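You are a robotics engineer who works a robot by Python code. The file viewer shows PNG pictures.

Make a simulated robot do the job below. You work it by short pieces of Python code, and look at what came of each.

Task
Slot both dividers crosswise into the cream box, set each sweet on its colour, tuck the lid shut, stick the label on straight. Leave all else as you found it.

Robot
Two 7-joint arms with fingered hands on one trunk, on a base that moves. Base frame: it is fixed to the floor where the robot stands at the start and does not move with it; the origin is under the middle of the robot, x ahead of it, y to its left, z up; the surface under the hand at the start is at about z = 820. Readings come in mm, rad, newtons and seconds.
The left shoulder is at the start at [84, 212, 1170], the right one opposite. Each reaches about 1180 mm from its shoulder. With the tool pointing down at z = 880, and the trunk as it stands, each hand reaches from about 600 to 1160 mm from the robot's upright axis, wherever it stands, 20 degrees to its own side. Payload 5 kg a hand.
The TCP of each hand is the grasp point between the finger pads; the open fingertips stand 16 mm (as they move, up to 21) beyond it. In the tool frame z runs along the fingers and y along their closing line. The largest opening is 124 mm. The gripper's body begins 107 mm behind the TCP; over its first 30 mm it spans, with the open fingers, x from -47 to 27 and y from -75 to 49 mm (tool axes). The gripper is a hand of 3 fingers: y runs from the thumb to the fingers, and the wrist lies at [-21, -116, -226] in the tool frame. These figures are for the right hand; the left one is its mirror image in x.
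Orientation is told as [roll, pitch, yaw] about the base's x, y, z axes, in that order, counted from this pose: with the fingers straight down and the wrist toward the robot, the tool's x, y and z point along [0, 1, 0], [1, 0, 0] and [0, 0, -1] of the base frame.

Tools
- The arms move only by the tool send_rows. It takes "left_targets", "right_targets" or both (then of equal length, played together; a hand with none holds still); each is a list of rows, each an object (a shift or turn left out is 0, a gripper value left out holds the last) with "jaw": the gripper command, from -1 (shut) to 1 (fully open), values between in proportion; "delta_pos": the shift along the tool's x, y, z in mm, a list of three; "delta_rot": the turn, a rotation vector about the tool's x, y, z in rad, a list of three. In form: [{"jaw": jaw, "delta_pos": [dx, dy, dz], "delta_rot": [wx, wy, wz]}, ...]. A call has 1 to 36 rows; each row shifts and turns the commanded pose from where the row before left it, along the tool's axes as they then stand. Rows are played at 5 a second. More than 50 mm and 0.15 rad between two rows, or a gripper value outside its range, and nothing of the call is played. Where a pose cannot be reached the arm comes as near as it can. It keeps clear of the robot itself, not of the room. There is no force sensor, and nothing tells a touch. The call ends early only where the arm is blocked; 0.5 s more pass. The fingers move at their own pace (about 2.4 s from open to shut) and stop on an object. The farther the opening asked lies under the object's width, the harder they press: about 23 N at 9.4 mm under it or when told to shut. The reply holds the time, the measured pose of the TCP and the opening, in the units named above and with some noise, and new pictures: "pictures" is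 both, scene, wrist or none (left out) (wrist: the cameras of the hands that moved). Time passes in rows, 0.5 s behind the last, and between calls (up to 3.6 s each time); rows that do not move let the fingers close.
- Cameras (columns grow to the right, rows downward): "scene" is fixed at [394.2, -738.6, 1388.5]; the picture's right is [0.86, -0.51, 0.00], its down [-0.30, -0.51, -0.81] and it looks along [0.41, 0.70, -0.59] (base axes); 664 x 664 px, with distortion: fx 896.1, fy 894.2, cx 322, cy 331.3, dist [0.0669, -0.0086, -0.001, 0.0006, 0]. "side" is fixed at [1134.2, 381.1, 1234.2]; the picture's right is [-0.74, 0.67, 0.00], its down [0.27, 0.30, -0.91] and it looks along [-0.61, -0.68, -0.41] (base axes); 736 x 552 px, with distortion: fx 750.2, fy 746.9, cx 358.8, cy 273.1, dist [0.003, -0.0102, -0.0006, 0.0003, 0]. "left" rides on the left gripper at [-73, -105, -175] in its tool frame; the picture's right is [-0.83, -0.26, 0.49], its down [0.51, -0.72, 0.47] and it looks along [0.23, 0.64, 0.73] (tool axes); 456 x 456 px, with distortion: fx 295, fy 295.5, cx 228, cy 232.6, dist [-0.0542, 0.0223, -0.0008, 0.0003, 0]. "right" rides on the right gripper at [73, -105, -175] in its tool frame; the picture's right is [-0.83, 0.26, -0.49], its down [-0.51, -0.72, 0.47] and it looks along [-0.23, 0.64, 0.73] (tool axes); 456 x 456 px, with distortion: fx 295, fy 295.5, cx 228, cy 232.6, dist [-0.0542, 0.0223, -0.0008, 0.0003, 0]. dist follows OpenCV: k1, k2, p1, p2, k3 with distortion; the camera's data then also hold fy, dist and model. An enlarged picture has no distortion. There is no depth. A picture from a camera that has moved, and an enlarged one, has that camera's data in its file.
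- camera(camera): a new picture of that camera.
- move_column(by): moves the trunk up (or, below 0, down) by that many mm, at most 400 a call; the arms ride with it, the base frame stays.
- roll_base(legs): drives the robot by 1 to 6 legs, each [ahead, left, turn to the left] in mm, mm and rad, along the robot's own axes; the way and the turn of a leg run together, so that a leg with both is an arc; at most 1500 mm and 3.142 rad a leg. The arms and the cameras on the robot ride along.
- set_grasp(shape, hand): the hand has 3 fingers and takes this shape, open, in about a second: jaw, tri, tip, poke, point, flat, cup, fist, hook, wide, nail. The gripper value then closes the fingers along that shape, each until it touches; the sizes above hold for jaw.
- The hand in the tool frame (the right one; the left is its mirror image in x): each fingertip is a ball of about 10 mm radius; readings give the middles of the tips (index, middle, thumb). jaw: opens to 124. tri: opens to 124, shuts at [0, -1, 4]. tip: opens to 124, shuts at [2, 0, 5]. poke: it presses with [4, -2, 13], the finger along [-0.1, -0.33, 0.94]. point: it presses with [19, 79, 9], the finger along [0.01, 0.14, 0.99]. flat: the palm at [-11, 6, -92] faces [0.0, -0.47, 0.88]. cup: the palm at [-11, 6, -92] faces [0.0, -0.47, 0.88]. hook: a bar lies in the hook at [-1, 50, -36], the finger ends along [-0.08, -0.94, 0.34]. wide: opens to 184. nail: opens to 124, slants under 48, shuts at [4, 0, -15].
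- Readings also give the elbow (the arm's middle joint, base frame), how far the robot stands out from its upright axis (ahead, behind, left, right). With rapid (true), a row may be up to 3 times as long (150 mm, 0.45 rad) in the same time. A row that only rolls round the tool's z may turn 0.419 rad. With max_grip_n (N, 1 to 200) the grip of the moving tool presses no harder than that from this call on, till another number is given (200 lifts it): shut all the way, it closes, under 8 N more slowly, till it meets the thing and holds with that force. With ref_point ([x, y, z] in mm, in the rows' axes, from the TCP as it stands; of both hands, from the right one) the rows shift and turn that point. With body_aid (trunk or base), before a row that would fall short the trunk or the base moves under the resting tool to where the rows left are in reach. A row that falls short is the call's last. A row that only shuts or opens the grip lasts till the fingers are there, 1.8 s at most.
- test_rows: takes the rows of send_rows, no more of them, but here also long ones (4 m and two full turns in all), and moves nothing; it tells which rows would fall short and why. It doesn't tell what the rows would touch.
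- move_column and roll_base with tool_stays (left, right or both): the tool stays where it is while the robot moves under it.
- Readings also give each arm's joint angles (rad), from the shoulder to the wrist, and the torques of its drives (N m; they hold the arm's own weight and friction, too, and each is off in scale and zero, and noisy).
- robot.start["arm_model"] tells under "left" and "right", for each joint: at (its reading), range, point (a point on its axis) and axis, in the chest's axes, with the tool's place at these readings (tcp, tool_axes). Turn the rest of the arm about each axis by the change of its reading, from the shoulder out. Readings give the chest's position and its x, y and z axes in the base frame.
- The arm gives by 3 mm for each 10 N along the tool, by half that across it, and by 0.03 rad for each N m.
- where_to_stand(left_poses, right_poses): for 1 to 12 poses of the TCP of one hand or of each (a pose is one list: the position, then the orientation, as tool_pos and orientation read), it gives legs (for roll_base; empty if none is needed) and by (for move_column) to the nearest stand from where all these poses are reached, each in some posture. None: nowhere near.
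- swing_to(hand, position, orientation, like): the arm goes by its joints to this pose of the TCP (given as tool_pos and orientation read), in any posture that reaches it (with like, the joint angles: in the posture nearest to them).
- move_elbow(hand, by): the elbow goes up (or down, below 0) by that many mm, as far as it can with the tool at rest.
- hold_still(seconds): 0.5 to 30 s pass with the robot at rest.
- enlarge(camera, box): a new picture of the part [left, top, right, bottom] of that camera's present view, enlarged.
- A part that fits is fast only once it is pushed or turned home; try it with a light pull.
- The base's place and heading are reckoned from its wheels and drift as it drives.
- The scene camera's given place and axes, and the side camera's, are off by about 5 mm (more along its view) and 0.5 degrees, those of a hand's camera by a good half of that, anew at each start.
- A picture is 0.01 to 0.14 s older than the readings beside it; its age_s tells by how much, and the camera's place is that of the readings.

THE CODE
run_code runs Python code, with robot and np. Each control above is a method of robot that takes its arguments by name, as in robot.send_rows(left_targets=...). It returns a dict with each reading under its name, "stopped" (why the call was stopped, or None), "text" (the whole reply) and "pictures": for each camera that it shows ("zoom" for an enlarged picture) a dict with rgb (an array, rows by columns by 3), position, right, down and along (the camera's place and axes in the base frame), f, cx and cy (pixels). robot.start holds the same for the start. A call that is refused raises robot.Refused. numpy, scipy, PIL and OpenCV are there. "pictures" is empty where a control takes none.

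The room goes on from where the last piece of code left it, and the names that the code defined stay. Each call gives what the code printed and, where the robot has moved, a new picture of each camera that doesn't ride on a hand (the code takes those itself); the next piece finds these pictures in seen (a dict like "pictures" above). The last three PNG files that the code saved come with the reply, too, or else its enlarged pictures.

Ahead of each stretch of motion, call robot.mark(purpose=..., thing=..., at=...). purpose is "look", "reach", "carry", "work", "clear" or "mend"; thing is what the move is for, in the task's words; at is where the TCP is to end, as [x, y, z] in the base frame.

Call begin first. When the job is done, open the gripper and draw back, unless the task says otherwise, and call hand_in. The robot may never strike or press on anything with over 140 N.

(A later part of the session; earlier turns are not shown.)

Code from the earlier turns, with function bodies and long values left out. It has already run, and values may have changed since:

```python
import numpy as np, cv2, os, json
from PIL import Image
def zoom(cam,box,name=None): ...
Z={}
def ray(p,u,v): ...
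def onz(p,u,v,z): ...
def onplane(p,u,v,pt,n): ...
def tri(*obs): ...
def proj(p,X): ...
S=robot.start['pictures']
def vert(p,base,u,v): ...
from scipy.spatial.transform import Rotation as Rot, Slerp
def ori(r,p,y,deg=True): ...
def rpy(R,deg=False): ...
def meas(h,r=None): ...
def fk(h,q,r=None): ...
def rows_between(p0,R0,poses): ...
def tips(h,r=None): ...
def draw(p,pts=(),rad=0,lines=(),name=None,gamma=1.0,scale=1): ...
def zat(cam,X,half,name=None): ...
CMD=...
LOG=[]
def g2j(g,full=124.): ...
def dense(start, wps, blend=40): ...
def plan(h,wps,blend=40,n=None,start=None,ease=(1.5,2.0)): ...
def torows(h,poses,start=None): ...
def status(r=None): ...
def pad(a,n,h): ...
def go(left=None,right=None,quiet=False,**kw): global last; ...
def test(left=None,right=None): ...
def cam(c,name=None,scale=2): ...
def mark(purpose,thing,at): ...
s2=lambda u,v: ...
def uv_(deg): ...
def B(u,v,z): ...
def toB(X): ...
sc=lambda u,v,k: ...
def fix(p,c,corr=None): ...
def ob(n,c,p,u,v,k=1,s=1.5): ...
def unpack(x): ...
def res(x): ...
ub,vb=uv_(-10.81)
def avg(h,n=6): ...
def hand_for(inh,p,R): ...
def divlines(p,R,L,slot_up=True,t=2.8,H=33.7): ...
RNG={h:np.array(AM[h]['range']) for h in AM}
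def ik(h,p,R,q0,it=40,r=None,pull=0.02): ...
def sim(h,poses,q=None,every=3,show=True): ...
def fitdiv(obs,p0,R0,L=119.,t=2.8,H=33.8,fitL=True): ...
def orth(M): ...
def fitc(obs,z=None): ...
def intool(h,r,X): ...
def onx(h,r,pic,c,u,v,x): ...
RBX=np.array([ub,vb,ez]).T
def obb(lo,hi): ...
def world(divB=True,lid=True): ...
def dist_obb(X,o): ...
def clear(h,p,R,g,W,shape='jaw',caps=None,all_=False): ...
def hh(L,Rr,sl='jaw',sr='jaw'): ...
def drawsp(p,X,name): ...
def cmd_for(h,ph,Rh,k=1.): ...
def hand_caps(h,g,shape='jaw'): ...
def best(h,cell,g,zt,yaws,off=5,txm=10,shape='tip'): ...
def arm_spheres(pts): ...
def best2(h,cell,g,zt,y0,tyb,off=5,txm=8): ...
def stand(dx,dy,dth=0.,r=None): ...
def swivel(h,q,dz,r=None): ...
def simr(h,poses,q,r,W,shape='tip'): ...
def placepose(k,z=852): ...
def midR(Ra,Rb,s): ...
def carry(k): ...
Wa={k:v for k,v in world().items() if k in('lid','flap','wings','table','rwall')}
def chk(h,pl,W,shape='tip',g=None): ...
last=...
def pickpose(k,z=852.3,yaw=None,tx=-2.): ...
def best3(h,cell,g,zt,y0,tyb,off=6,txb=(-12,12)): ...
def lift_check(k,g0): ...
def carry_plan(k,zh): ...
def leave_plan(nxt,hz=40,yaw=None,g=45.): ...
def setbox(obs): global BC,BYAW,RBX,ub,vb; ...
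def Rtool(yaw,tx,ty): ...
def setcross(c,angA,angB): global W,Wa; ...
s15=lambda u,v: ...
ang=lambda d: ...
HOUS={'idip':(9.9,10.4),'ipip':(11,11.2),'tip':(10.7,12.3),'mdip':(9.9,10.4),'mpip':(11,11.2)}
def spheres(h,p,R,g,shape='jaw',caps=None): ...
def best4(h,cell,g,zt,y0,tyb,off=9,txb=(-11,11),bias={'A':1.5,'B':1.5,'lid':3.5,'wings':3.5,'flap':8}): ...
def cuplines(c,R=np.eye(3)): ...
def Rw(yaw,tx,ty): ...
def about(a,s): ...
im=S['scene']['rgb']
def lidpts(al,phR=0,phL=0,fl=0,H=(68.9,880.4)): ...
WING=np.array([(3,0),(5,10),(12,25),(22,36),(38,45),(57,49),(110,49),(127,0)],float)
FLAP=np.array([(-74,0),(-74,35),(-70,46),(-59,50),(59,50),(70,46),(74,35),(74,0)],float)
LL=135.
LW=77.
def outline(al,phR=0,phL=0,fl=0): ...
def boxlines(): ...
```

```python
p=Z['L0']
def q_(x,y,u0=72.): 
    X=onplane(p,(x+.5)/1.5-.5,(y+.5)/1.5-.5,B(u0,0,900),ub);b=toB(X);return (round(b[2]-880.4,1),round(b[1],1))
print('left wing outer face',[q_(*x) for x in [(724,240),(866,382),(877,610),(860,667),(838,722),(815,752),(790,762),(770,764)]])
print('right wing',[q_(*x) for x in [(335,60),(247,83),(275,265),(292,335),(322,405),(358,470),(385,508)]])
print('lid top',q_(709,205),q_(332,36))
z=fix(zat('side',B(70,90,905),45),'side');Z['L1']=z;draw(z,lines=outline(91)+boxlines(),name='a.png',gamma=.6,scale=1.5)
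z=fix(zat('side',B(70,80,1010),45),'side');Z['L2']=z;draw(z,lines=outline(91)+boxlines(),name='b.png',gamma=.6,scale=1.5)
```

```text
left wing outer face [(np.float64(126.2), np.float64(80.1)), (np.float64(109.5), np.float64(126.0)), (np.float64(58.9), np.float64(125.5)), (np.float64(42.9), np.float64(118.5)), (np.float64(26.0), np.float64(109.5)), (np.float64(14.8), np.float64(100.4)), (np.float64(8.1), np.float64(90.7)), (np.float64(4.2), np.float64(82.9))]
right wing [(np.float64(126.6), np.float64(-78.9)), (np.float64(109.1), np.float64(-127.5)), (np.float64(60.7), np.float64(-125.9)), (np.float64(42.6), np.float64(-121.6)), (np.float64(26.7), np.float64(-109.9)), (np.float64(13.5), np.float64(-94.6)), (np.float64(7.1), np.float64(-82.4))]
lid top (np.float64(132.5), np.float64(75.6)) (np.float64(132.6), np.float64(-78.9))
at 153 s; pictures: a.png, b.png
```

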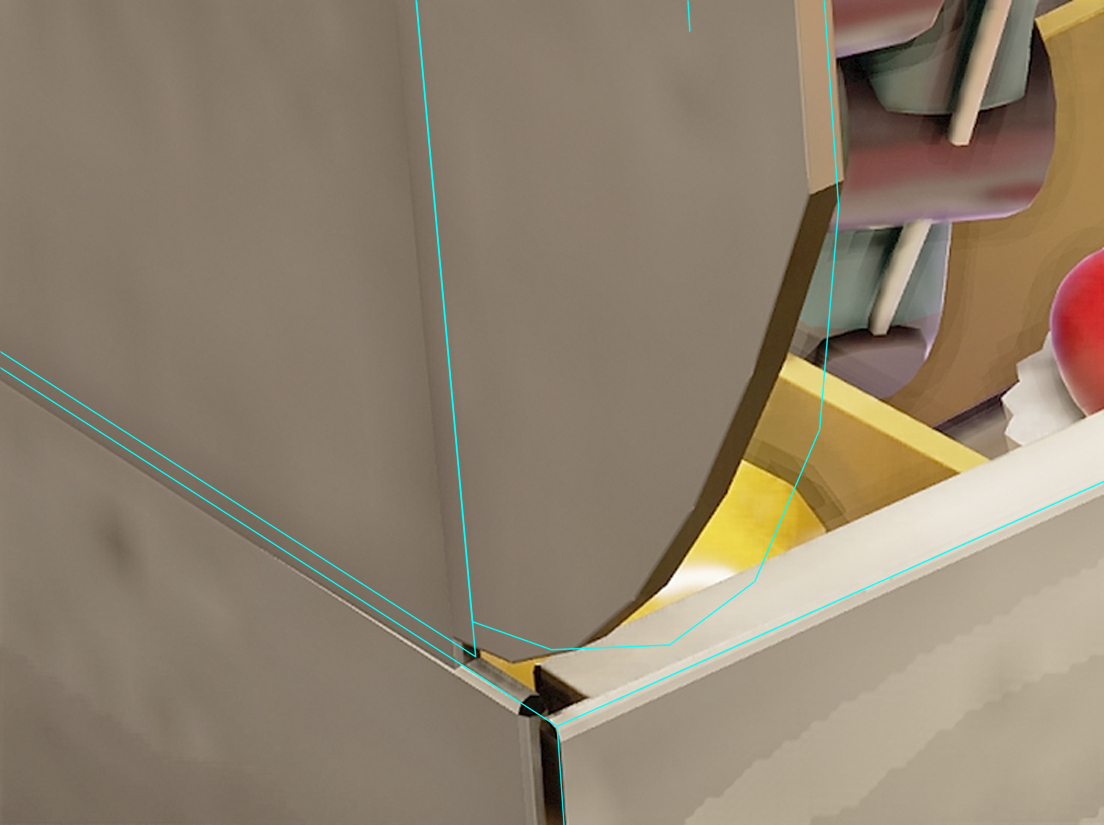

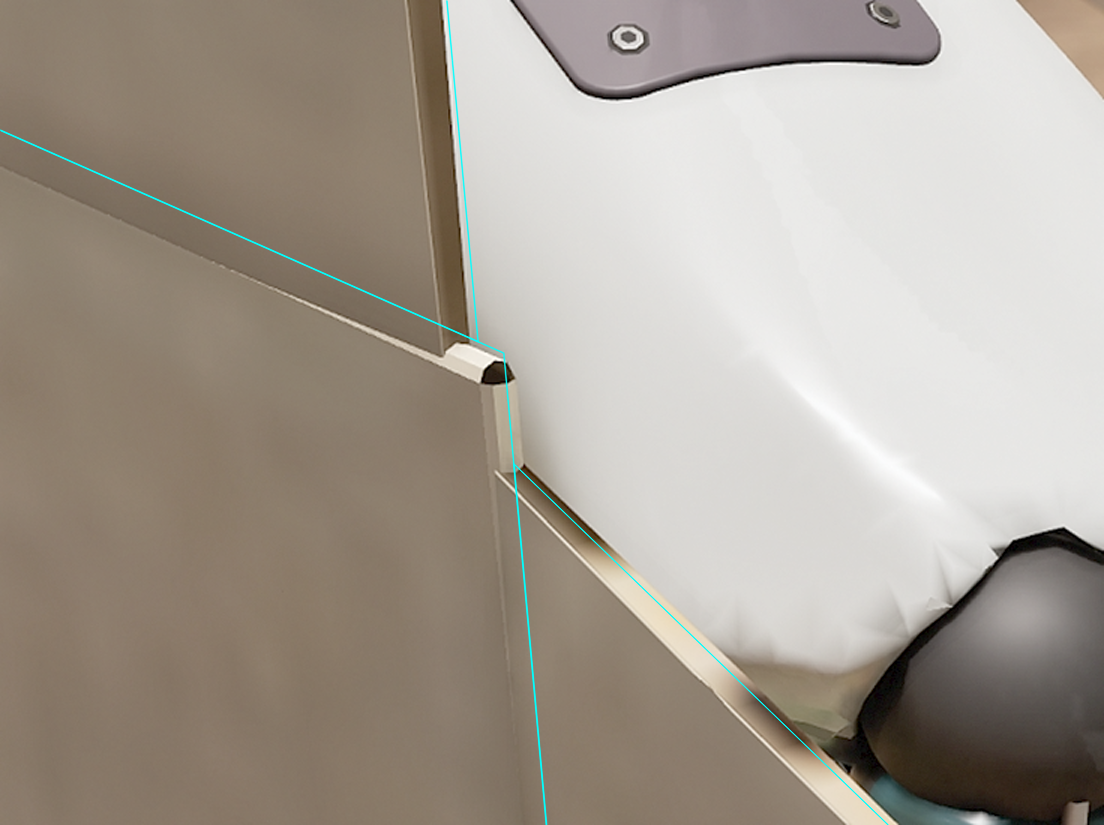

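```python
WING=np.array([(2,0),(8,14),(26,33),(43,43),(59,49),(109.5,49),(126.5,0)],float)
HZ=879.8;LL=134.5;TH=1.4
def lidpts(al,phR=0,phL=0,fl=0,H=(68.9,HZ)):
    a=np.radians(al);es=np.array([-np.cos(a),0,np.sin(a)]);en=np.array([-np.sin(a),0,-np.cos(a)]);ev=np.array([0,1.,0]);H=np.array([H[0],0,H[1]])
    return H,es,en,ev
def panels(al,phR=0,phL=0,fl=0):
    H,es,en,ev=lidpts(al);P={}
    P['lid']=(H,es,ev,np.array([(0,-LW),(LL,-LW),(LL,LW),(0,LW)],float))
    for nm,sg,ph in(('wR',-1,phR),('wL',1,phL)):
        ph=np.radians(ph);P[nm]=(H+sg*LW*ev,es,sg*ev*np.cos(ph)+en*np.sin(ph),WING)
    f=np.radians(fl);P['flap']=(H+LL*es,ev,es*np.cos(f)+en*np.sin(f),FLAP)
    return {k:(B(*o),RBX@a,RBX@b,pl) for k,(o,a,b,pl) in P.items()}
def dpanel(X,pn,ret=False):
    o,a,b,pl=pn;d=X[:,:3]-o;xy=np.stack([d@a,d@b],1);n=d@np.cross(a,b)
    A_=pl;E=np.roll(pl,-1,0)-pl
    t=np.clip(((xy[:,None]-A_)*E).sum(2)/(E*E).sum(1),0,1);C=A_+t[...,None]*E;D=np.linalg.norm(xy[:,None]-C,axis=2)
    cr=E[:,0]*(xy[:,None,1]-A_[:,1])-E[:,1]*(xy[:,None,0]-A_[:,0]);ins=(cr>=0).all(1)|(cr<=0).all(1)
    dd=np.where(ins,0,D.min(1));dist=np.hypot(dd,np.maximum(np.abs(n)-TH,0))-X[:,3]
    if ret:
        cp=np.where(ins[:,None],xy,C[np.arange(len(X)),D.argmin(1)]);return dist,cp,n
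    return dist
def Rf(h,psi,eps,roll=0):
    sg=1 if h=='right' else -1;e=np.radians(eps)
    z=np.array([np.cos(e),0,-np.sin(e)]);y=np.array([0,sg*1.,0]);R=np.array([np.cross(y,z),y,z]).T
    return RBX@Rot.from_euler('z',sg*psi,degrees=True).as_matrix()@R@Rot.from_euler('z',sg*roll,degrees=True).as_matrix()
def groups(h,p,R,g,shape='jaw'):
    X,nm=spheres(h,np.array(p),R,g,shape);nm=np.array(nm)
    th=np.array([n[0]=='t' for n in nm]);fi=np.array([n[0] in 'im' for n in nm])
    return X,nm,th,fi
def report(h,p,R,g,P):
    X,nm,th,fi=groups(h,p,R,g);out=[]
    for gn,m in(('T',th),('F',fi),('rest',~th&~fi)):
        for k,pn in P.items():
            d,cp,n=dpanel(X[m],pn,True);i=d.argmin()
            if d[i]<8: out.append('%s/%s %.1f @%s'%(nm[m][i],k,d[i],cp[i].round().astype(int).tolist()))
    return '; '.join(out)
for eps in (15,30,45):
  for psi in (35,15,0):
    for h,sg in(('right',-1),('left',1)):
        p=B(50,sg*85,965);R=Rf(h,psi,eps)
        q,ep,er,pts=ik(h,p,R,last[h+'_joint angles'],it=150)
        print(eps,psi,h,q.round(2),'err %.1f %.2f'%(ep,er),'elbow',pts[3].round(),'wrist',pts[5].round())
```

```text
15 35 right [ 0.8  0.8 -0.2  2.1  1.9 -1.  -2.3] err 0.2 0.00 elbow [ 349. -686.  868.] wrist [ 715. -511. 1044.]
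15 35 left [ 1.2  0.9 -0.8  2.2  1.5 -0.5 -1.8] err 0.2 0.00 elbow [447. 444. 932.] wrist [ 692.   92. 1044.]
15 15 right [ 1.4  1.3 -1.1  2.3  1.7 -0.2 -1.8] err 0.0 0.00 elbow [ 348. -789. 1081.] wrist [ 646. -463. 1044.]
15 15 left [ 1.1  0.8 -0.8  2.3  0.6 -0.7 -1. ] err 0.0 0.00 elbow [439. 404. 875.] wrist [ 627.   40. 1044.]
15 0 right [ 1.   1.2 -0.6  2.4  0.5 -0.5 -0.7] err 0.0 0.00 elbow [ 340. -763.  989.] wrist [ 607. -414. 1044.]
15 0 left [ 1.1  0.6 -0.8  2.4  0.2 -1.  -0.8] err 0.0 0.00 elbow [445. 344. 826.] wrist [ 592.  -13. 1044.]
30 35 right [ 1.1  1.  -0.4  2.   1.9 -1.  -2. ] err 0.0 0.00 elbow [ 390. -726.  949.] wrist [ 738. -494. 1096.]
30 35 left [ 1.3  0.8 -0.7  2.2  1.5 -0.9 -1.5] err 0.0 0.00 elbow [483. 414. 926.] wrist [ 716.   77. 1096.]
30 15 right [ 1.6  1.3 -1.1  2.2  1.6 -0.5 -1.5] err 0.0 0.00 elbow [ 374. -783. 1092.] wrist [ 673. -455. 1096.]
30 15 left [ 1.3  0.8 -0.8  2.3  0.9 -0.9 -0.9] err 0.1 0.00 elbow [487. 402. 916.] wrist [ 654.   34. 1096.]
30 0 right [ 1.6  1.3 -1.2  2.4  0.8 -0.5 -0.6] err 0.0 0.00 elbow [ 385. -779. 1090.] wrist [ 635. -413. 1096.]
30 0 left [ 1.4  0.7 -0.9  2.4  0.5 -1.1 -0.5] err 0.0 0.00 elbow [512. 377. 912.] wrist [ 619.  -12. 1096.]
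45 35 right [ 1.4  1.  -0.7  2.   2.  -1.1 -1.8] err 0.0 0.00 elbow [ 438. -734. 1012.] wrist [ 770. -469. 1140.]
45 35 left [ 1.4  0.7 -0.7  2.1  1.5 -1.2 -1.4] err 0.0 0.00 elbow [527. 377. 931.] wrist [ 750.   55. 1140.]
45 15 right [ 1.7  1.2 -1.1  2.2  1.7 -0.7 -1.3] err 0.0 0.00 elbow [ 413. -768. 1093.] wrist [ 711. -443. 1140.]
45 15 left [ 1.4  0.7 -0.8  2.2  1.1 -1.1 -0.8] err 0.0 0.00 elbow [528. 387. 944.] wrist [ 693.   25. 1140.]
45 0 right [ 1.7  1.2 -1.2  2.3  1.3 -0.7 -0.8] err 0.0 0.00 elbow [ 415. -769. 1103.] wrist [ 675. -411. 1140.]
45 0 left [ 1.5  0.7 -0.9  2.3  0.8 -1.2 -0.5] err 0.0 0.00 elbow [545. 376. 955.] wrist [ 660.  -10. 1140.]
at 153 s; pictures: none, as the robot has not moved
```

```python
def foldpose(h,ph,psi,eps,zt,cw,cl=0.,al=91,x0=None,roll=0):
    sg=-1 if h=='right' else 1;wn='wR' if h=='right' else 'wL'
    P=panels(al,ph,ph,0);R=Rf(h,psi,eps,roll);H,es,en,ev=lidpts(al)
    def f(x):
        X,nm,th,fi=groups(h,B(x[0],sg*x[1],zt),R,x[2])
        def sd(X_,pn,sign):
            d,cp,n=dpanel(X_,pn,True);return d.min()
        Xf=X[fi];dl=((Xf[:,:3]-B(*H))@(RBX@en)-Xf[:,3]-TH).min()
        tipv=np.array([toB(x_[:3])[1]*sg for x_ in Xf[np.isin(nm[fi],['mtip'])][:1]])[0]
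        return [dl-cl,sd(X[th],P[wn],1),tipv-cw]
    return R,f
def solvefold(h,ph,psi,eps,zt,cw,cl=0.,al=91,roll=0):
    sg=-1 if h=='right' else 1
    R,f=foldpose(h,ph,psi,eps,zt,cw,cl,al,roll=roll)
    g=95.
    while g>-1:
        x=np.array([55.,90.,g])
        for _ in range(3):
            r_=f(x);x[0]+=r_[0];x[1]-=r_[2]
        if f(x)[1]<=0.05: break
        g-=max(0.3,f(x)[1]*.7)
    return B(x[0],sg*x[1],zt),R,g
for eps in (25,):
  for ph,psi in [(0,35),(10,35),(20,33),(30,30),(45,25),(60,18),(75,10),(85,5),(93,0)]:
    p,R,g=solvefold('right',ph,psi,eps,968,62)
    print(ph,psi,toB(p).round(1),round(g,1),report('right',p,R,g,panels(91,ph,ph,0)))
```

```text
0 35 [ 68.1 -93.5 968. ] 44.1 ttip/wR 0.0 @[93, 49]; mtip/lid 0.0 @[100, -62]; mtip/wR 7.9 @[100, 0]
10 35 [ 65.3 -89.6 968. ] 34.6 tip/wR 0.0 @[86, 49]; mtip/lid 0.0 @[100, -62]; mtip/wR 7.7 @[100, 0]
20 33 [ 62.4 -86.9 968. ] 27.5 tip/wR -0.0 @[87, 48]; mtip/lid 0.0 @[100, -62]; mtip/wR 7.6 @[100, 0]
30 30 [ 59.4 -84.1 968. ] 20.8 tip/wR -0.1 @[87, 45]; mtip/lid 0.0 @[100, -62]; mtip/wR 7.4 @[100, 0]
45 25 [ 56.7 -82.3 968. ] 16.9 ttip/wR -0.1 @[87, 17]; mtip/lid 0.0 @[100, -62]; mtip/wR 7.3 @[100, 0]
60 18 [ 53.9 -80.8 968. ] 14.5 ttip/wR 0.0 @[87, 17]; mtip/lid -0.0 @[100, -62]; mtip/wR 7.1 @[100, 3]
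75 10 [ 51.1 -78.4 968. ] 11.6 ttip/wR -0.0 @[87, 18]; mtip/lid -0.0 @[100, -62]; mtip/wR 5.8 @[100, 7]
85 5 [ 49.6 -76.5 968. ] 9.3 ttip/wR -0.0 @[87, 18]; mtip/lid -0.0 @[100, -62]; itip/wR 4.2 @[78, 20]
93 0 [ 48.3 -74.7 968. ] 7.3 ttip/wR -0.1 @[87, 19]; mtip/lid -0.0 @[100, -62]; itip/wR 2.2 @[78, 22]
at 153 s; pictures: none, as the robot has not moved
```

```python
def lidframe(al):
    H,es,en,ev=lidpts(al);return B(*H),np.array([RBX@es,RBX@ev,RBX@en]).T   # columns s, v, w(inward)
def ride(p,R,a0,a1):
    o,M0=lidframe(a0);_,M1=lidframe(a1);D=M1@M0.T;return o+D@(p-o),D@R
def holdpose(h,s,w,gam,al,ph=95,psi=0):
    sg=-1 if h=='right' else 1;R=Rf(h,psi,gam);o,M=lidframe(90)
    th=o+M@np.array([s,sg*(LW+w*np.cos(np.radians(ph))),w])
    return ride(th-R@np.array([0,-.5,3.]),R,90,al)
Wb={k:v for k,v in world(lid=False).items() if k in('front','back','lwall','rwall','table')}
for s,gam,al in[(87,50,50),(75,45,50),(75,55,45),(72,50,45),(75,60,42),(68,55,45)]:
    p,R=holdpose('right',s,30,gam,al);X,nm=spheres('right',p,R,3,'jaw')
    fm=max(f for f in range(0,120) if all(dpanel(X,panels(al,95,95,ff)['flap']).min()>1.5 for ff in range(max(0,f-3),f+1)) and (f<100))
    fm=next(f for f in range(0,120) if dpanel(X,panels(al,95,95,f)['flap']).min()<1.5)
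    print(s,gam,al,'tcp',toB(p).round(),'flap max',fm,clear('right',p,R,3,Wb,'jaw',all_=True)[:3],report('right',p,R,3,panels(al,95,95,0)))
    for h in('right','left'):
        p,R=holdpose(h,s,30,gam,al);q,ep,er,pts=ik(h,p,R,last[h+'_joint angles'],it=150)
        print('   ',h,np.round(q,2).tolist(),'err %.1f %.2f'%(ep,er),'elbow',pts[3].round(),'wrist',pts[5].round())
print(last['text'])
```

```text
87 50 50 tcp [-13. -74. 928.] flap max 63 [(31.2, 'rwall', 'itip'), (32.4, 'front', 'iprox'), (45.3, 'table', 'cam')] ttip/wR -1.4 @[87, 29]; mtip/lid 5.5 @[96, -63]; itip/wR -1.2 @[80, 36]
    right [0.76, -0.26, 0.59, 2.06, 1.25, -1.65, -2.52] err 110.5 0.28 elbow [ 350. -230.  716.] wrist [ 660. -491.  896.]
    left [0.43, -0.39, -0.05, 2.05, 0.98, -0.83, -2.71] err 141.0 0.25 elbow [205. -95. 726.] wrist [630. -45. 841.]
75 45 50 tcp [ -5. -74. 918.] flap max 82 [(17.2, 'table', 'cam'), (19.3, 'front', 'iprox'), (23.0, 'rwall', 'itip')] ttip/wR -1.4 @[75, 29]; mtip/lid 6.3 @[85, -63]; itip/wR -1.2 @[68, 36]
    right [0.37, 0.55, -0.04, 2.44, 0.92, -0.63, -1.78] err 0.0 0.00 elbow [ 186. -580.  759.] wrist [ 541. -405.  959.]
    left [0.45, 0.09, -0.39, 2.44, 0.3, -0.82, -1.7] err 0.1 0.00 elbow [206. 118. 689.] wrist [526. -26. 959.]
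75 55 45 tcp [ -8. -74. 912.] flap max 62 [(17.6, 'rwall', 'itip'), (17.8, 'front', 'iprox'), (29.3, 'table', 'cam')] ttip/wR -1.4 @[75, 29]; mtip/lid 4.7 @[83, -63]; itip/wR -1.3 @[69, 37]
    right [0.4, 0.58, -0.05, 2.45, 0.88, -0.69, -1.64] err 0.0 0.00 elbow [ 199. -595.  767.] wrist [ 542. -405.  972.]
    left [0.47, 0.08, -0.39, 2.45, 0.29, -0.93, -1.63] err 0.2 0.00 elbow [217. 113. 689.] wrist [528. -26. 972.]
72 50 45 tcp [ -6. -74. 910.] flap max 74 [(8.9, 'table', 'cam'), (10.9, 'front', 'iprox'), (16.0, 'rwall', 'itip')] ttip/wR -1.4 @[72, 29]; mtip/lid 5.5 @[81, -63]; itip/wR -1.2 @[65, 36]
    right [0.4, 0.8, -0.19, 2.43, 0.66, -0.41, -1.4] err 0.1 0.00 elbow [ 208. -672.  830.] wrist [ 540. -405.  951.]
    left [0.51, 0.26, -0.49, 2.43, 0.16, -0.75, -1.44] err 0.1 0.00 elbow [235. 196. 700.] wrist [525. -26. 951.]
75 60 42 tcp [-10. -74. 908.] flap max 50 [(14.6, 'rwall', 'itip'), (15.8, 'front', 'iprox'), (32.6, 'table', 'cam')] ttip/wR -1.4 @[75, 29]; mtip/lid 4.1 @[81, -63]; itip/wR -1.3 @[69, 38]
    right [0.41, 0.59, -0.05, 2.46, 0.87, -0.73, -1.6] err 0.0 0.00 elbow [ 202. -598.  769.] wrist [ 543. -405.  976.]
    left [0.48, 0.08, -0.39, 2.46, 0.28, -0.97, -1.6] err 0.2 0.00 elbow [221. 113. 689.] wrist [528. -26. 976.]
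68 55 45 tcp [ -3. -74. 907.] flap max 67 [(13.8, 'front', 'iprox'), (13.8, 'rwall', 'itip'), (23.8, 'table', 'cam')] ttip/wR -1.4 @[68, 29]; mtip/lid 4.7 @[76, -63]; itip/wR -1.3 @[62, 37]
    right [0.45, 0.83, -0.21, 2.44, 0.67, -0.5, -1.31] err 0.0 0.00 elbow [ 225. -681.  838.] wrist [ 547. -405.  967.]
    left [0.56, 0.25, -0.49, 2.44, 0.19, -0.87, -1.38] err 0.1 0.00 elbow [256. 195. 701.] wrist [533. -26. 967.]
t: 153.4
left_tool_pos: [730.7, 46.8, 975.8]
left_orientation: [-0.261, 0.0, -1.131]
left_finger_gap: 49.8
left_shape: jaw
left_fingertips: [[-9.1, 34.3, 5.4], [16.5, 33.6, 5.3], [0.1, -35.4, 3.1]]
left_joint angles: [1.339, 0.86, -0.497, 2.053, 1.663, -1.55, -0.099]
left_joint torques: [28.54, 14.44, 12.17, 2.76, 0.72, 1.72, -0.14]
left_elbow: [473.4, 440.4, 960.1]
right_tool_pos: [750.2, -210.6, 856.2]
right_orientation: [-0.058, -0.04, 1.533]
right_finger_gap: 0.1
right_shape: tip
right_fingertips: [[3.4, 9.6, 6.2], [-13.5, -1.9, -71.7], [-0.2, -9.2, 2.8]]
right_joint angles: [1.707, 0.956, -1.267, 2.059, 1.637, -1.014, -0.567]
right_joint torques: [22.6, 6.7, 17.21, 4.56, 1.03, 0.97, 0.02]
right_elbow: [508.8, -704.5, 1055.2]
right joints allow a turn about the tool's z of: [2.967, -2.967]
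trunk travel left (down, up): [-363.0, 200.0]
robot x, y, heading: [136.8, -123.8, 0.005]
stands out: [675.0, 281.0, 660.0, 669.0]
chest position: [207.8, -121.2, 1178.6]
chest axes: [[0.849, 0.0028, -0.5283], [-0.0033, 1.0, 0.0], [0.5283, 0.0017, 0.849]]
at 153 s; pictures: none, as the robot has not moved
```

```python
p0,R0,g0=CMD['right']
pe=p0+[0,0,85]
mark('clear','divider',pe)
pl=[(p0,R0,10.),(p0,R0,10.)]+plan('right',[(p0+[0,0,25],R0,10,10),(pe,R0,10,28)],start=[p0,R0,10.],blend=0)
go(right=pl,max_grip_n=8)
Z['q1']=fix(zat('scene',B(0,0,860),75,'a.png'),'scene');Z['q2']=fix(zat('side',B(-30,0,860),60,'b.png'),'side');Z['q3']=fix(zoom('right',[40,170,320,450],'c.png'),'right')
```

```text
left pos [730.6  46.9 975.7] rpy [-15.    0.  -64.8] err [-0.8  0.7 -1.5] [0. 0. 0.] gap 49.8 elbow [472.9, 444.8, 961.8] 
   q [1.337, 0.86, -0.499, 2.053, 1.662, -1.548, -0.101] tau [29.51, 13.55, 12.46, 2.14, 0.66, 1.55, -0.11] 
   tips [[-9.1, 34.3, 5.4], [16.5, 33.6, 5.3], [0.1, -35.4, 3.1]]
right pos [ 748.5 -208.7  941.4] rpy [-3.3 -2.3 87.8] err [-0.9  0.6  0.5] [ 0.3 -0.3 -0.1] gap 11.9 elbow [519.9, -704.8, 1085.5] 
   q [1.805, 0.956, -1.199, 2.084, 1.723, -1.112, -0.503] tau [22.81, 3.86, 16.59, 2.13, 1.0, 0.86, 0.18] 
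   tips [[3.2, 15.3, 5.1], [-13.1, -3.3, -57.5], [0.3, -16.1, 3.0]]
t 156.4 chest [206.2, -121.9, 1182.0] base [136.8, -123.8, 0.005] stopped None
at 156 s; pictures: scene, side, a.png, b.png, c.png
```

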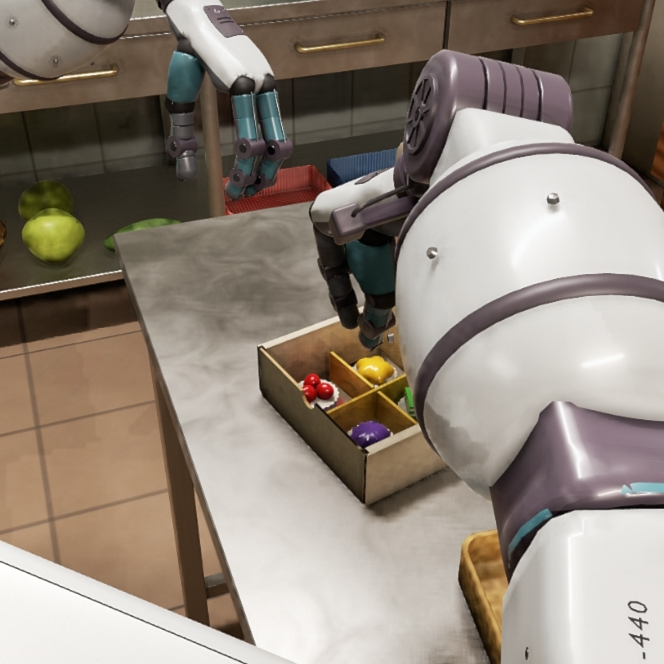

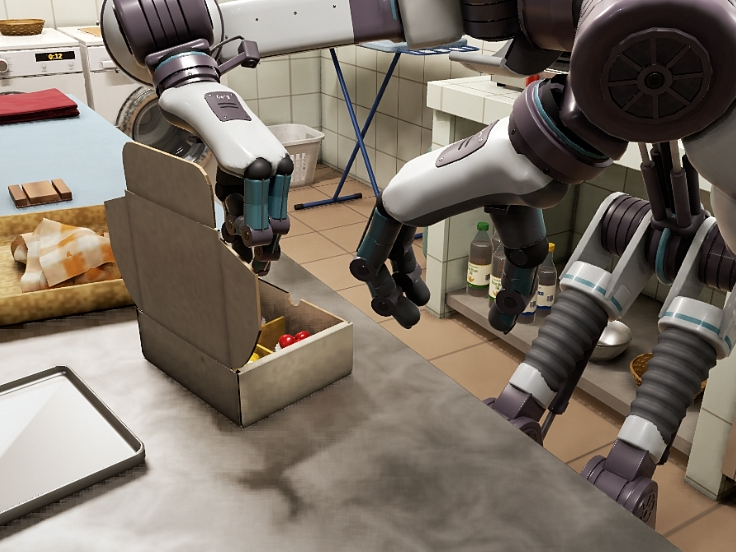

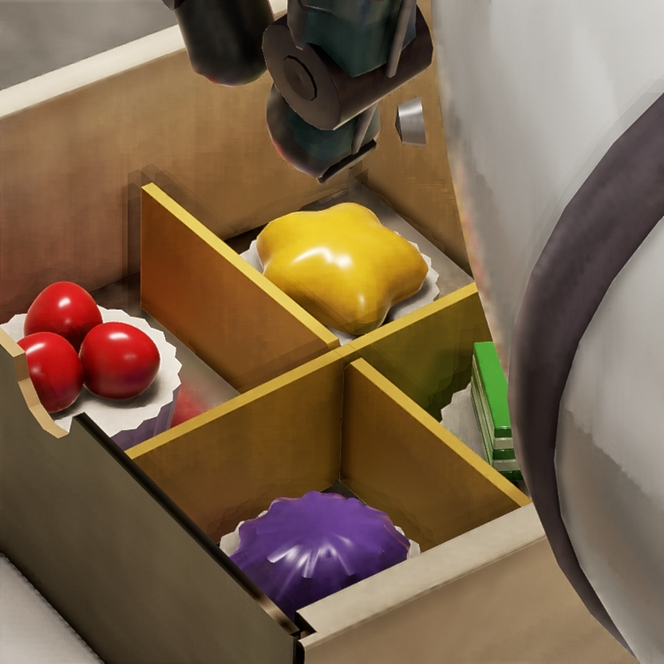

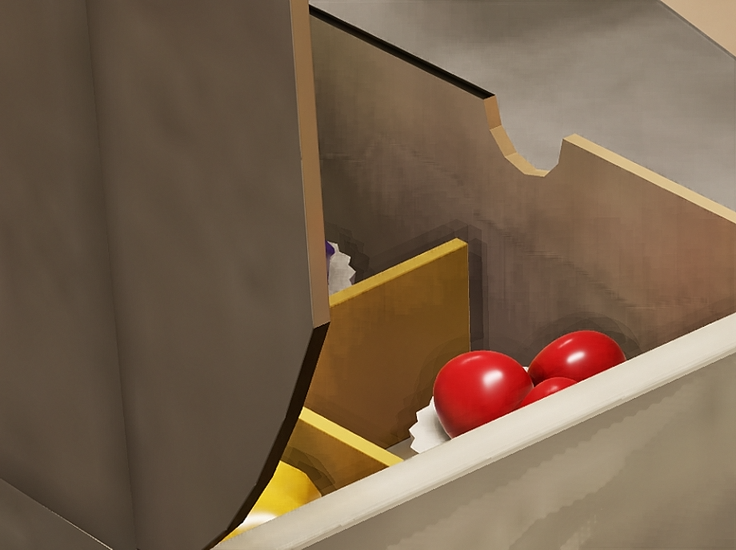

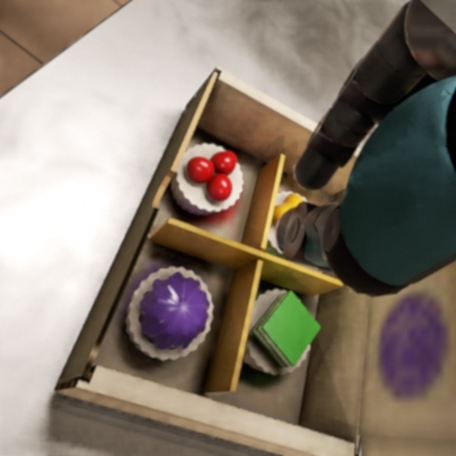

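```python
a,b,c=Z['q1'],Z['q2'],Z['q3']
print('B front top',[ (toB(x[0]).round(1),x[1]) for x in [tri((b,462,241),(c,150,237))]],toB(onz(b,462,241,857)).round(1))
print('A left top',toB(onz(a,147,185,857)).round(1),toB(onz(c,283,155,857)).round(1),'A right',toB(onz(c,233,391,857)).round(1),'B back',toB(onz(c,343,287,857)).round(1),'cross',toB(onz(a,343,351,857)).round(1),toB(onz(c,262,254,857)).round(1))
Z['q4']=fix(zoom('right',[120,230,260,370]),'right')
c=Z['q4']
def circ(u,v,z,r,n=24): 
    P=[B(u+r*np.cos(t),v+r*np.sin(t),z) for t in np.linspace(0,2*np.pi,n+1)];return list(zip(P[:-1],P[1:]))
L=circ(-37,39,846,23)+circ(-33,-43,846,23)+circ(25,32,846,23)+circ(30,-33,846,23)+boxlines()
draw(Z['q3'],lines=L,name='a.png',gamma=.8,scale=2)
draw(Z['q1'],lines=L,name='b.png',gamma=.8,scale=1.4)
z=zat('scene',B(2,0,850),28,'c.png')
```

```text
B front top [(array([-62. , -14. , 852.3]), [1.1, 1.1])] [-57.3  -6.3 857. ]
A left top [ -0.2  68.5 857. ] [  0.6  70.3 857. ] A right [  6.3 -71.2 857. ] B back [ 64.4   1.  857. ] cross [  2.5  -2.  857. ] [  3.5  -0.4 857. ]
at 156 s; pictures: a.png, b.png, c.png
```

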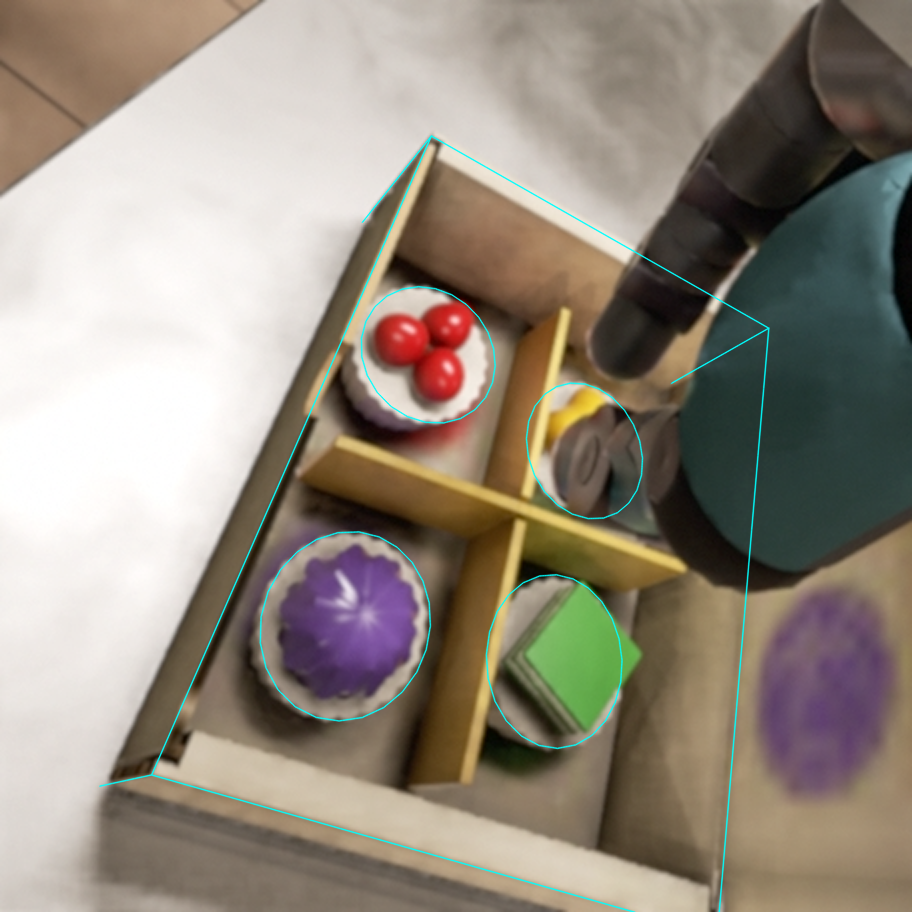

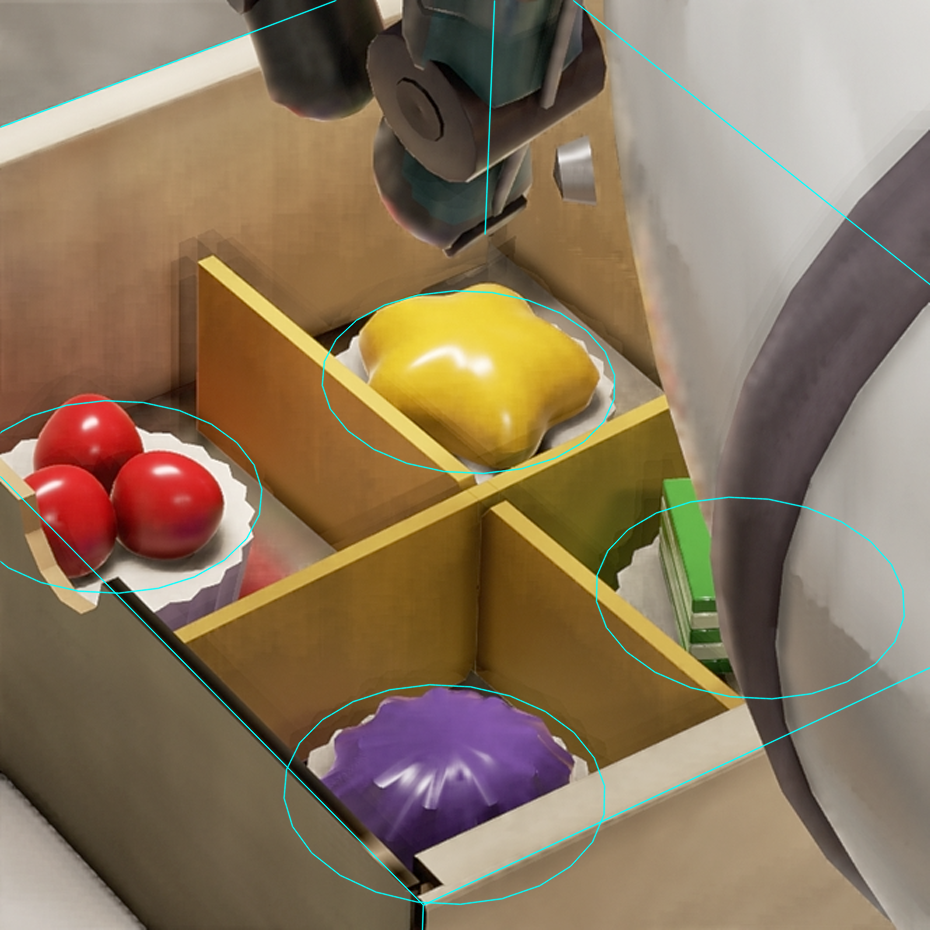

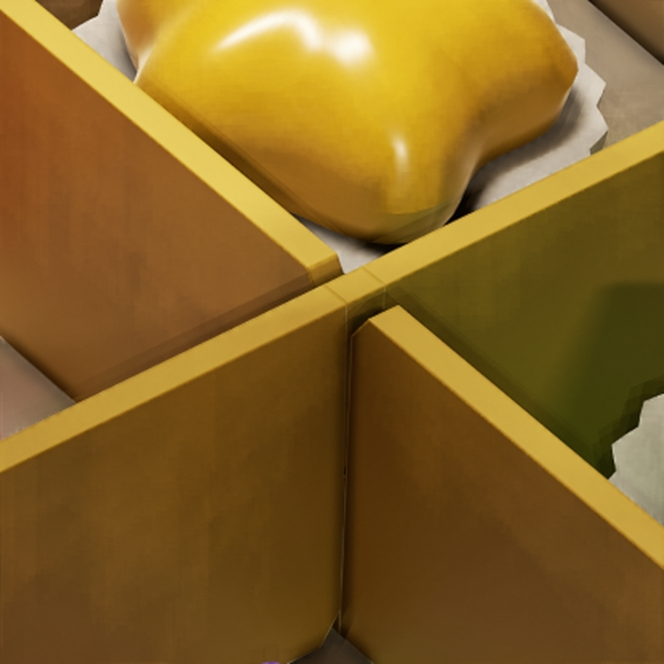

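```python
EPS=50;ZT=957.5
for ph,psi,cl in [(0,30,0),(0,26,0),(10,27,0),(20,26,0),(30,23,0),(45,18,0),(45,12,0),(45,15,2),(60,10,3),(75,5,5),(85,2,5),(95,0,5)]:
    p,R,g=solvefold('right',ph,psi,EPS,ZT,61,cl)
    X,nm,th,fi=groups('right',p,R,g);P=panels(91,ph,ph,0);d,cp,n=dpanel(X[th],P['wR'],True);i=d.argmin();o,a_,b_,_=P['wR']
    nrm=o+cp[i,0]*a_+cp[i,1]*b_-X[th][i,:3];nrm=RBX.T@nrm/np.linalg.norm(nrm)
    print(ph,psi,cl,toB(p).round(1),round(g,1),'push dir',nrm.round(2).tolist(),report('right',p,R,g,P))
```

```text
0 30 0 [ 63.3 -98.6 957.5] 51.7 push dir [-0.86, 0.51, 0.01] ttip/wR 0.0 @[80, 49]; mtip/lid 0.0 @[84, -61]
0 26 0 [  61.4 -100.4  957.5] 55.2 push dir [-0.79, 0.61, 0.01] ttip/wR -0.1 @[76, 49]; mtip/lid 0.0 @[84, -61]
10 27 0 [ 59.9 -96.  957.5] 45.6 push dir [-0.85, 0.53, 0.01] ttip/wR -0.0 @[83, 49]; mtip/lid 0.0 @[84, -61]
20 26 0 [ 57.1 -91.4 957.5] 35.3 push dir [-0.92, 0.39, 0.02] ttip/wR -0.1 @[87, 49]; mtip/lid 0.0 @[84, -61]
30 23 0 [ 54.3 -88.5 957.5] 29.2 push dir [-0.28, 0.96, 0.0] tip/wR -0.2 @[84, 49]; mtip/lid -0.0 @[84, -61]
45 18 0 [ 51.  -85.2 957.5] 23.3 push dir [-0.71, 0.71, 0.01] ttip/wR -0.0 @[75, 27]; mtip/lid -0.0 @[84, -61]
45 12 0 [ 48.9 -86.1 957.5] 27.1 push dir [-0.71, 0.71, 0.01] ttip/wR -0.2 @[75, 33]; mtip/lid -0.0 @[84, -61]
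45 15 2 [ 48.2 -86.5 957.5] 26.9 push dir [-0.71, 0.71, 0.01] ttip/wR 0.0 @[75, 32]; mtip/lid 2.0 @[84, -61]
60 10 3 [ 44.5 -82.9 957.5] 21.2 push dir [-0.5, 0.87, 0.01] ttip/wR -0.1 @[75, 30]; mtip/lid 3.0 @[84, -61]
75 5 5 [ 40.4 -79.2 957.5] 15.9 push dir [-0.26, 0.97, 0.0] ttip/wR -0.0 @[75, 31]; mtip/lid 5.0 @[84, -61]
85 2 5 [ 39.4 -76.2 957.5] 11.5 push dir [-0.09, 1.0, 0.0] ttip/wR -0.0 @[75, 30]; mtip/lid 5.0 @[84, -61]; mtip/wR 5.7 @[84, 15]
95 0 5 [ 38.9 -73.4 957.5] 6.8 push dir [0.09, 1.0, -0.0] ttip/wR -0.0 @[75, 28]; mtip/lid 5.0 @[84, -61]; itip/wR 1.2 @[68, 36]
at 156 s; pictures: none, as the robot has not moved
```

```python
sd=fix(seen['side'],'side')
for uv in[(425,275),(470,325),(520,360),(380,200),(300,208)]: print(uv,onz(sd,*uv,0).round())
FOLD=[(0,27,0),(10,23.5,0),(20,19.5,0),(31,15.5,0),(43,11.5,0.5),(56,7.5,2),(69,4,3.5),(82,1,5),(94,-2,5.5)]
def foldpath(h):
    out=[]
    for ph,psi,cl in FOLD:
        p,R,g=solvefold(h,ph,psi,EPS,ZT,61,cl);out.append((p,R,g))
    return out
FP={h:foldpath(h) for h in('right','left')}
for (ph,psi,cl),(p,R,g),L_ in zip(FOLD,FP['right'],FP['left']):
    print(ph,psi,toB(p).round(1),toB(L_[0]).round(1),round(g,1),report('right',p,R,g,panels(91,ph,ph,0)),hh(L_,(p,R,g)))
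import copy
def shifted(dx,dy=0):
    r=dict(last);r['chest position']=(np.array(last['chest position'])+[dx,dy,0]).tolist();return r
Wt={'table':(np.array([599+400*0.985,-150-400*.174,800]),Rot.from_euler('z',-10.04,degrees=True).as_matrix(),np.array([400,900,20.])),'basket':Wa['basket']}
for D in(0,-90,-130):
  r=shifted(D)
  for h in('right','left'):
    st=[CMD[h][0]+[D,0,0],CMD[h][1],70]
    p,R,g=FP[h][0];pl=plan(h,[(p-45*ub,R,72),(p,R,72)],start=st)+FP[h]
    p,R,g=FP[h][-1];pl+=[ride(p,R,91,a)+(0,) for a in np.linspace(91,47,10)]
    q,w,e,m,o=simr(h,pl,np.array(last[h+'_joint angles']),r,Wt)
    print(D,h,w,e,m,'elbow at fold',o[-11][1][3].round(),'end',o[-1][1][3].round(),np.round(q,2).tolist())
```

```text
(425, 275) [ -920. -1485.     0.]
(470, 325) [ -723. -1084.     0.]
(520, 360) [-658. -820.    0.]
(380, 200) [-1445. -2299.     0.]
(300, 208) [-1053. -2471.     0.]
0 27 [  62.  -100.   957.5] [ 62.  100.  957.5] 54.4 ttip/wR -0.1 @[76, 49]; mtip/lid 0.0 @[84, -61] (72.7, 'mpip', 'mpip')
10 23.5 [ 58.5 -97.7 957.5] [ 58.5  97.7 957.5] 49.3 ttip/wR -0.2 @[79, 49]; mtip/lid 0.0 @[84, -61] (65.8, 'mpip', 'mpip')
20 19.5 [ 55.1 -95.1 957.5] [ 55.1  95.1 957.5] 44.0 ttip/wR 0.0 @[83, 49]; mtip/lid 0.0 @[84, -61] (58.5, 'mpip', 'mpip')
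31 15.5 [ 51.7 -91.2 957.5] [ 51.7  91.2 957.5] 36.5 ttip/wR -0.1 @[83, 49]; mtip/lid -0.0 @[84, -61] (49.7, 'mpip', 'mpip')
43 11.5 [ 48.4 -87.2 957.5] [ 48.4  87.2 957.5] 29.5 ttip/wR -0.1 @[75, 35]; mtip/lid 0.5 @[84, -61] (42.3, 'mprox', 'mprox')
56 7.5 [ 44.8 -84.  957.5] [ 44.8  84.  957.5] 24.5 ttip/wR -0.1 @[75, 33]; mtip/lid 2.0 @[84, -61] (36.9, 'mprox', 'mprox')
69 4 [ 41.7 -80.4 957.5] [ 41.7  80.4 957.5] 18.9 ttip/wR -0.2 @[75, 32]; mtip/lid 3.5 @[84, -61] (32.3, 'mprox', 'mprox')
82 1 [ 39.2 -76.9 957.5] [ 39.2  76.9 957.5] 13.3 ttip/wR -0.0 @[75, 31]; mtip/lid 5.0 @[84, -61]; mtip/wR 6.5 @[84, 14] (28.4, 'mprox', 'mprox')
94 -2 [ 38.  -73.3 957.5] [ 38.   73.3 957.5] 7.7 ttip/wR -0.0 @[75, 30]; mtip/lid 5.5 @[84, -61]; itip/wR 2.4 @[68, 36] (24.7, 'mprox', 'mprox')
0 right (84, 'table', 27) 0.0 0.05 elbow at fold [ 428. -759. 1088.] end [ 295. -770.  986.] [0.78, 1.2, -0.74, 2.44, -0.48, -0.4, -0.03]
0 left (95, 'table', 21) 0.0 0.05 elbow at fold [539. 319. 893.] end [371. 354. 800.] [0.88, 0.64, -0.91, 2.43, -0.29, -0.82, -0.6]
-90 right (79, 'table', 27) 0.0 0.25 elbow at fold [ 390. -728. 1077.] end [ 251. -739.  943.] [0.92, 1.06, -0.73, 2.25, -0.08, -0.31, -0.4]
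-90 left (115, 'table', 31) 0.0 0.25 elbow at fold [475. 301. 910.] end [318. 329. 799.] [0.96, 0.58, -0.82, 2.25, -0.12, -0.71, -0.71]
-130 right (80, 'table', 27) 0.0 0.34 elbow at fold [ 372. -712. 1073.] end [ 236. -725.  933.] [0.99, 1.01, -0.75, 2.16, 0.07, -0.28, -0.54]
-130 left (115, 'table', 31) 0.0 0.34 elbow at fold [447. 291. 919.] end [296. 316. 801.] [1.0, 0.54, -0.8, 2.17, -0.05, -0.67, -0.76]
at 156 s; pictures: none, as the robot has not moved
```

```python
p,R,g=FP['right'][0]
mark('reach','lid',p-45*ub)
last=robot.set_grasp(shape='jaw',hand='right');CMD['right'][2]=124.
b0=np.array(last['robot x, y, heading'])
last=robot.roll_base(legs=[[-130,0,0]]);LOG.append(last)
b1=np.array(last['robot x, y, heading']);Dz=Rot.from_euler('z',b1[2]-b0[2]).as_matrix()
for h in('left','right'):
    CMD[h][0]=Dz@(CMD[h][0]-np.r_[b0[:2],0])+np.r_[b1[:2],0];CMD[h][1]=Dz@CMD[h][1]
status()
Z['r1s']=fix(zat('scene',B(0,0,900),150,'a.png'),'scene');Z['r1d']=fix(zat('side',B(20,0,920),170),'side');Z['r1r']=fix(zoom('right',[0,0,456,456]),'right')
draw(Z['r1d'],lines=outline(91)+boxlines(),pts=list(tips('right'))+list(tips('left')),rad=10,name='b.png',gamma=.7,scale=1.4)
draw(Z['r1r'],lines=outline(91)+boxlines(),name='c.png',gamma=.8,scale=2)
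```

```text
left pos [602.6  45.4 975.5] rpy [-15.    0.1 -64.8] err [-2.2  4.5 -1.7] [0.1 0.  0.2] gap 49.8 elbow [342.8, 442.2, 964.6] 
   q [1.337, 0.86, -0.499, 2.053, 1.662, -1.548, -0.101] tau [29.66, 13.74, 11.86, 2.57, 0.92, 1.48, 0.01] 
   tips [[-9.1, 34.3, 5.4], [16.5, 33.6, 5.3], [0.1, -35.4, 3.1]]
right pos [ 619.5 -211.   940.3] rpy [-3.2 -2.3 87.8] err [-2.6  3.7 -0.6] [ 0.3 -0.2  0.1] gap 119.3 elbow [389.2, -705.8, 1089.4] 
   q [1.805, 0.956, -1.199, 2.084, 1.723, -1.112, -0.504] tau [22.61, 4.37, 16.62, 2.14, 0.99, 0.82, 0.01] 
   tips [[8.7, 70.7, 4.5], [-16.4, 72.4, 4.9], [-0.7, -72.0, 1.9]]
t 159.5 chest [78.2, -123.2, 1181.2] base [9.7, -127.3, 0.002] stopped None
at 160 s; pictures: scene, side, a.png, b.png, c.png
```

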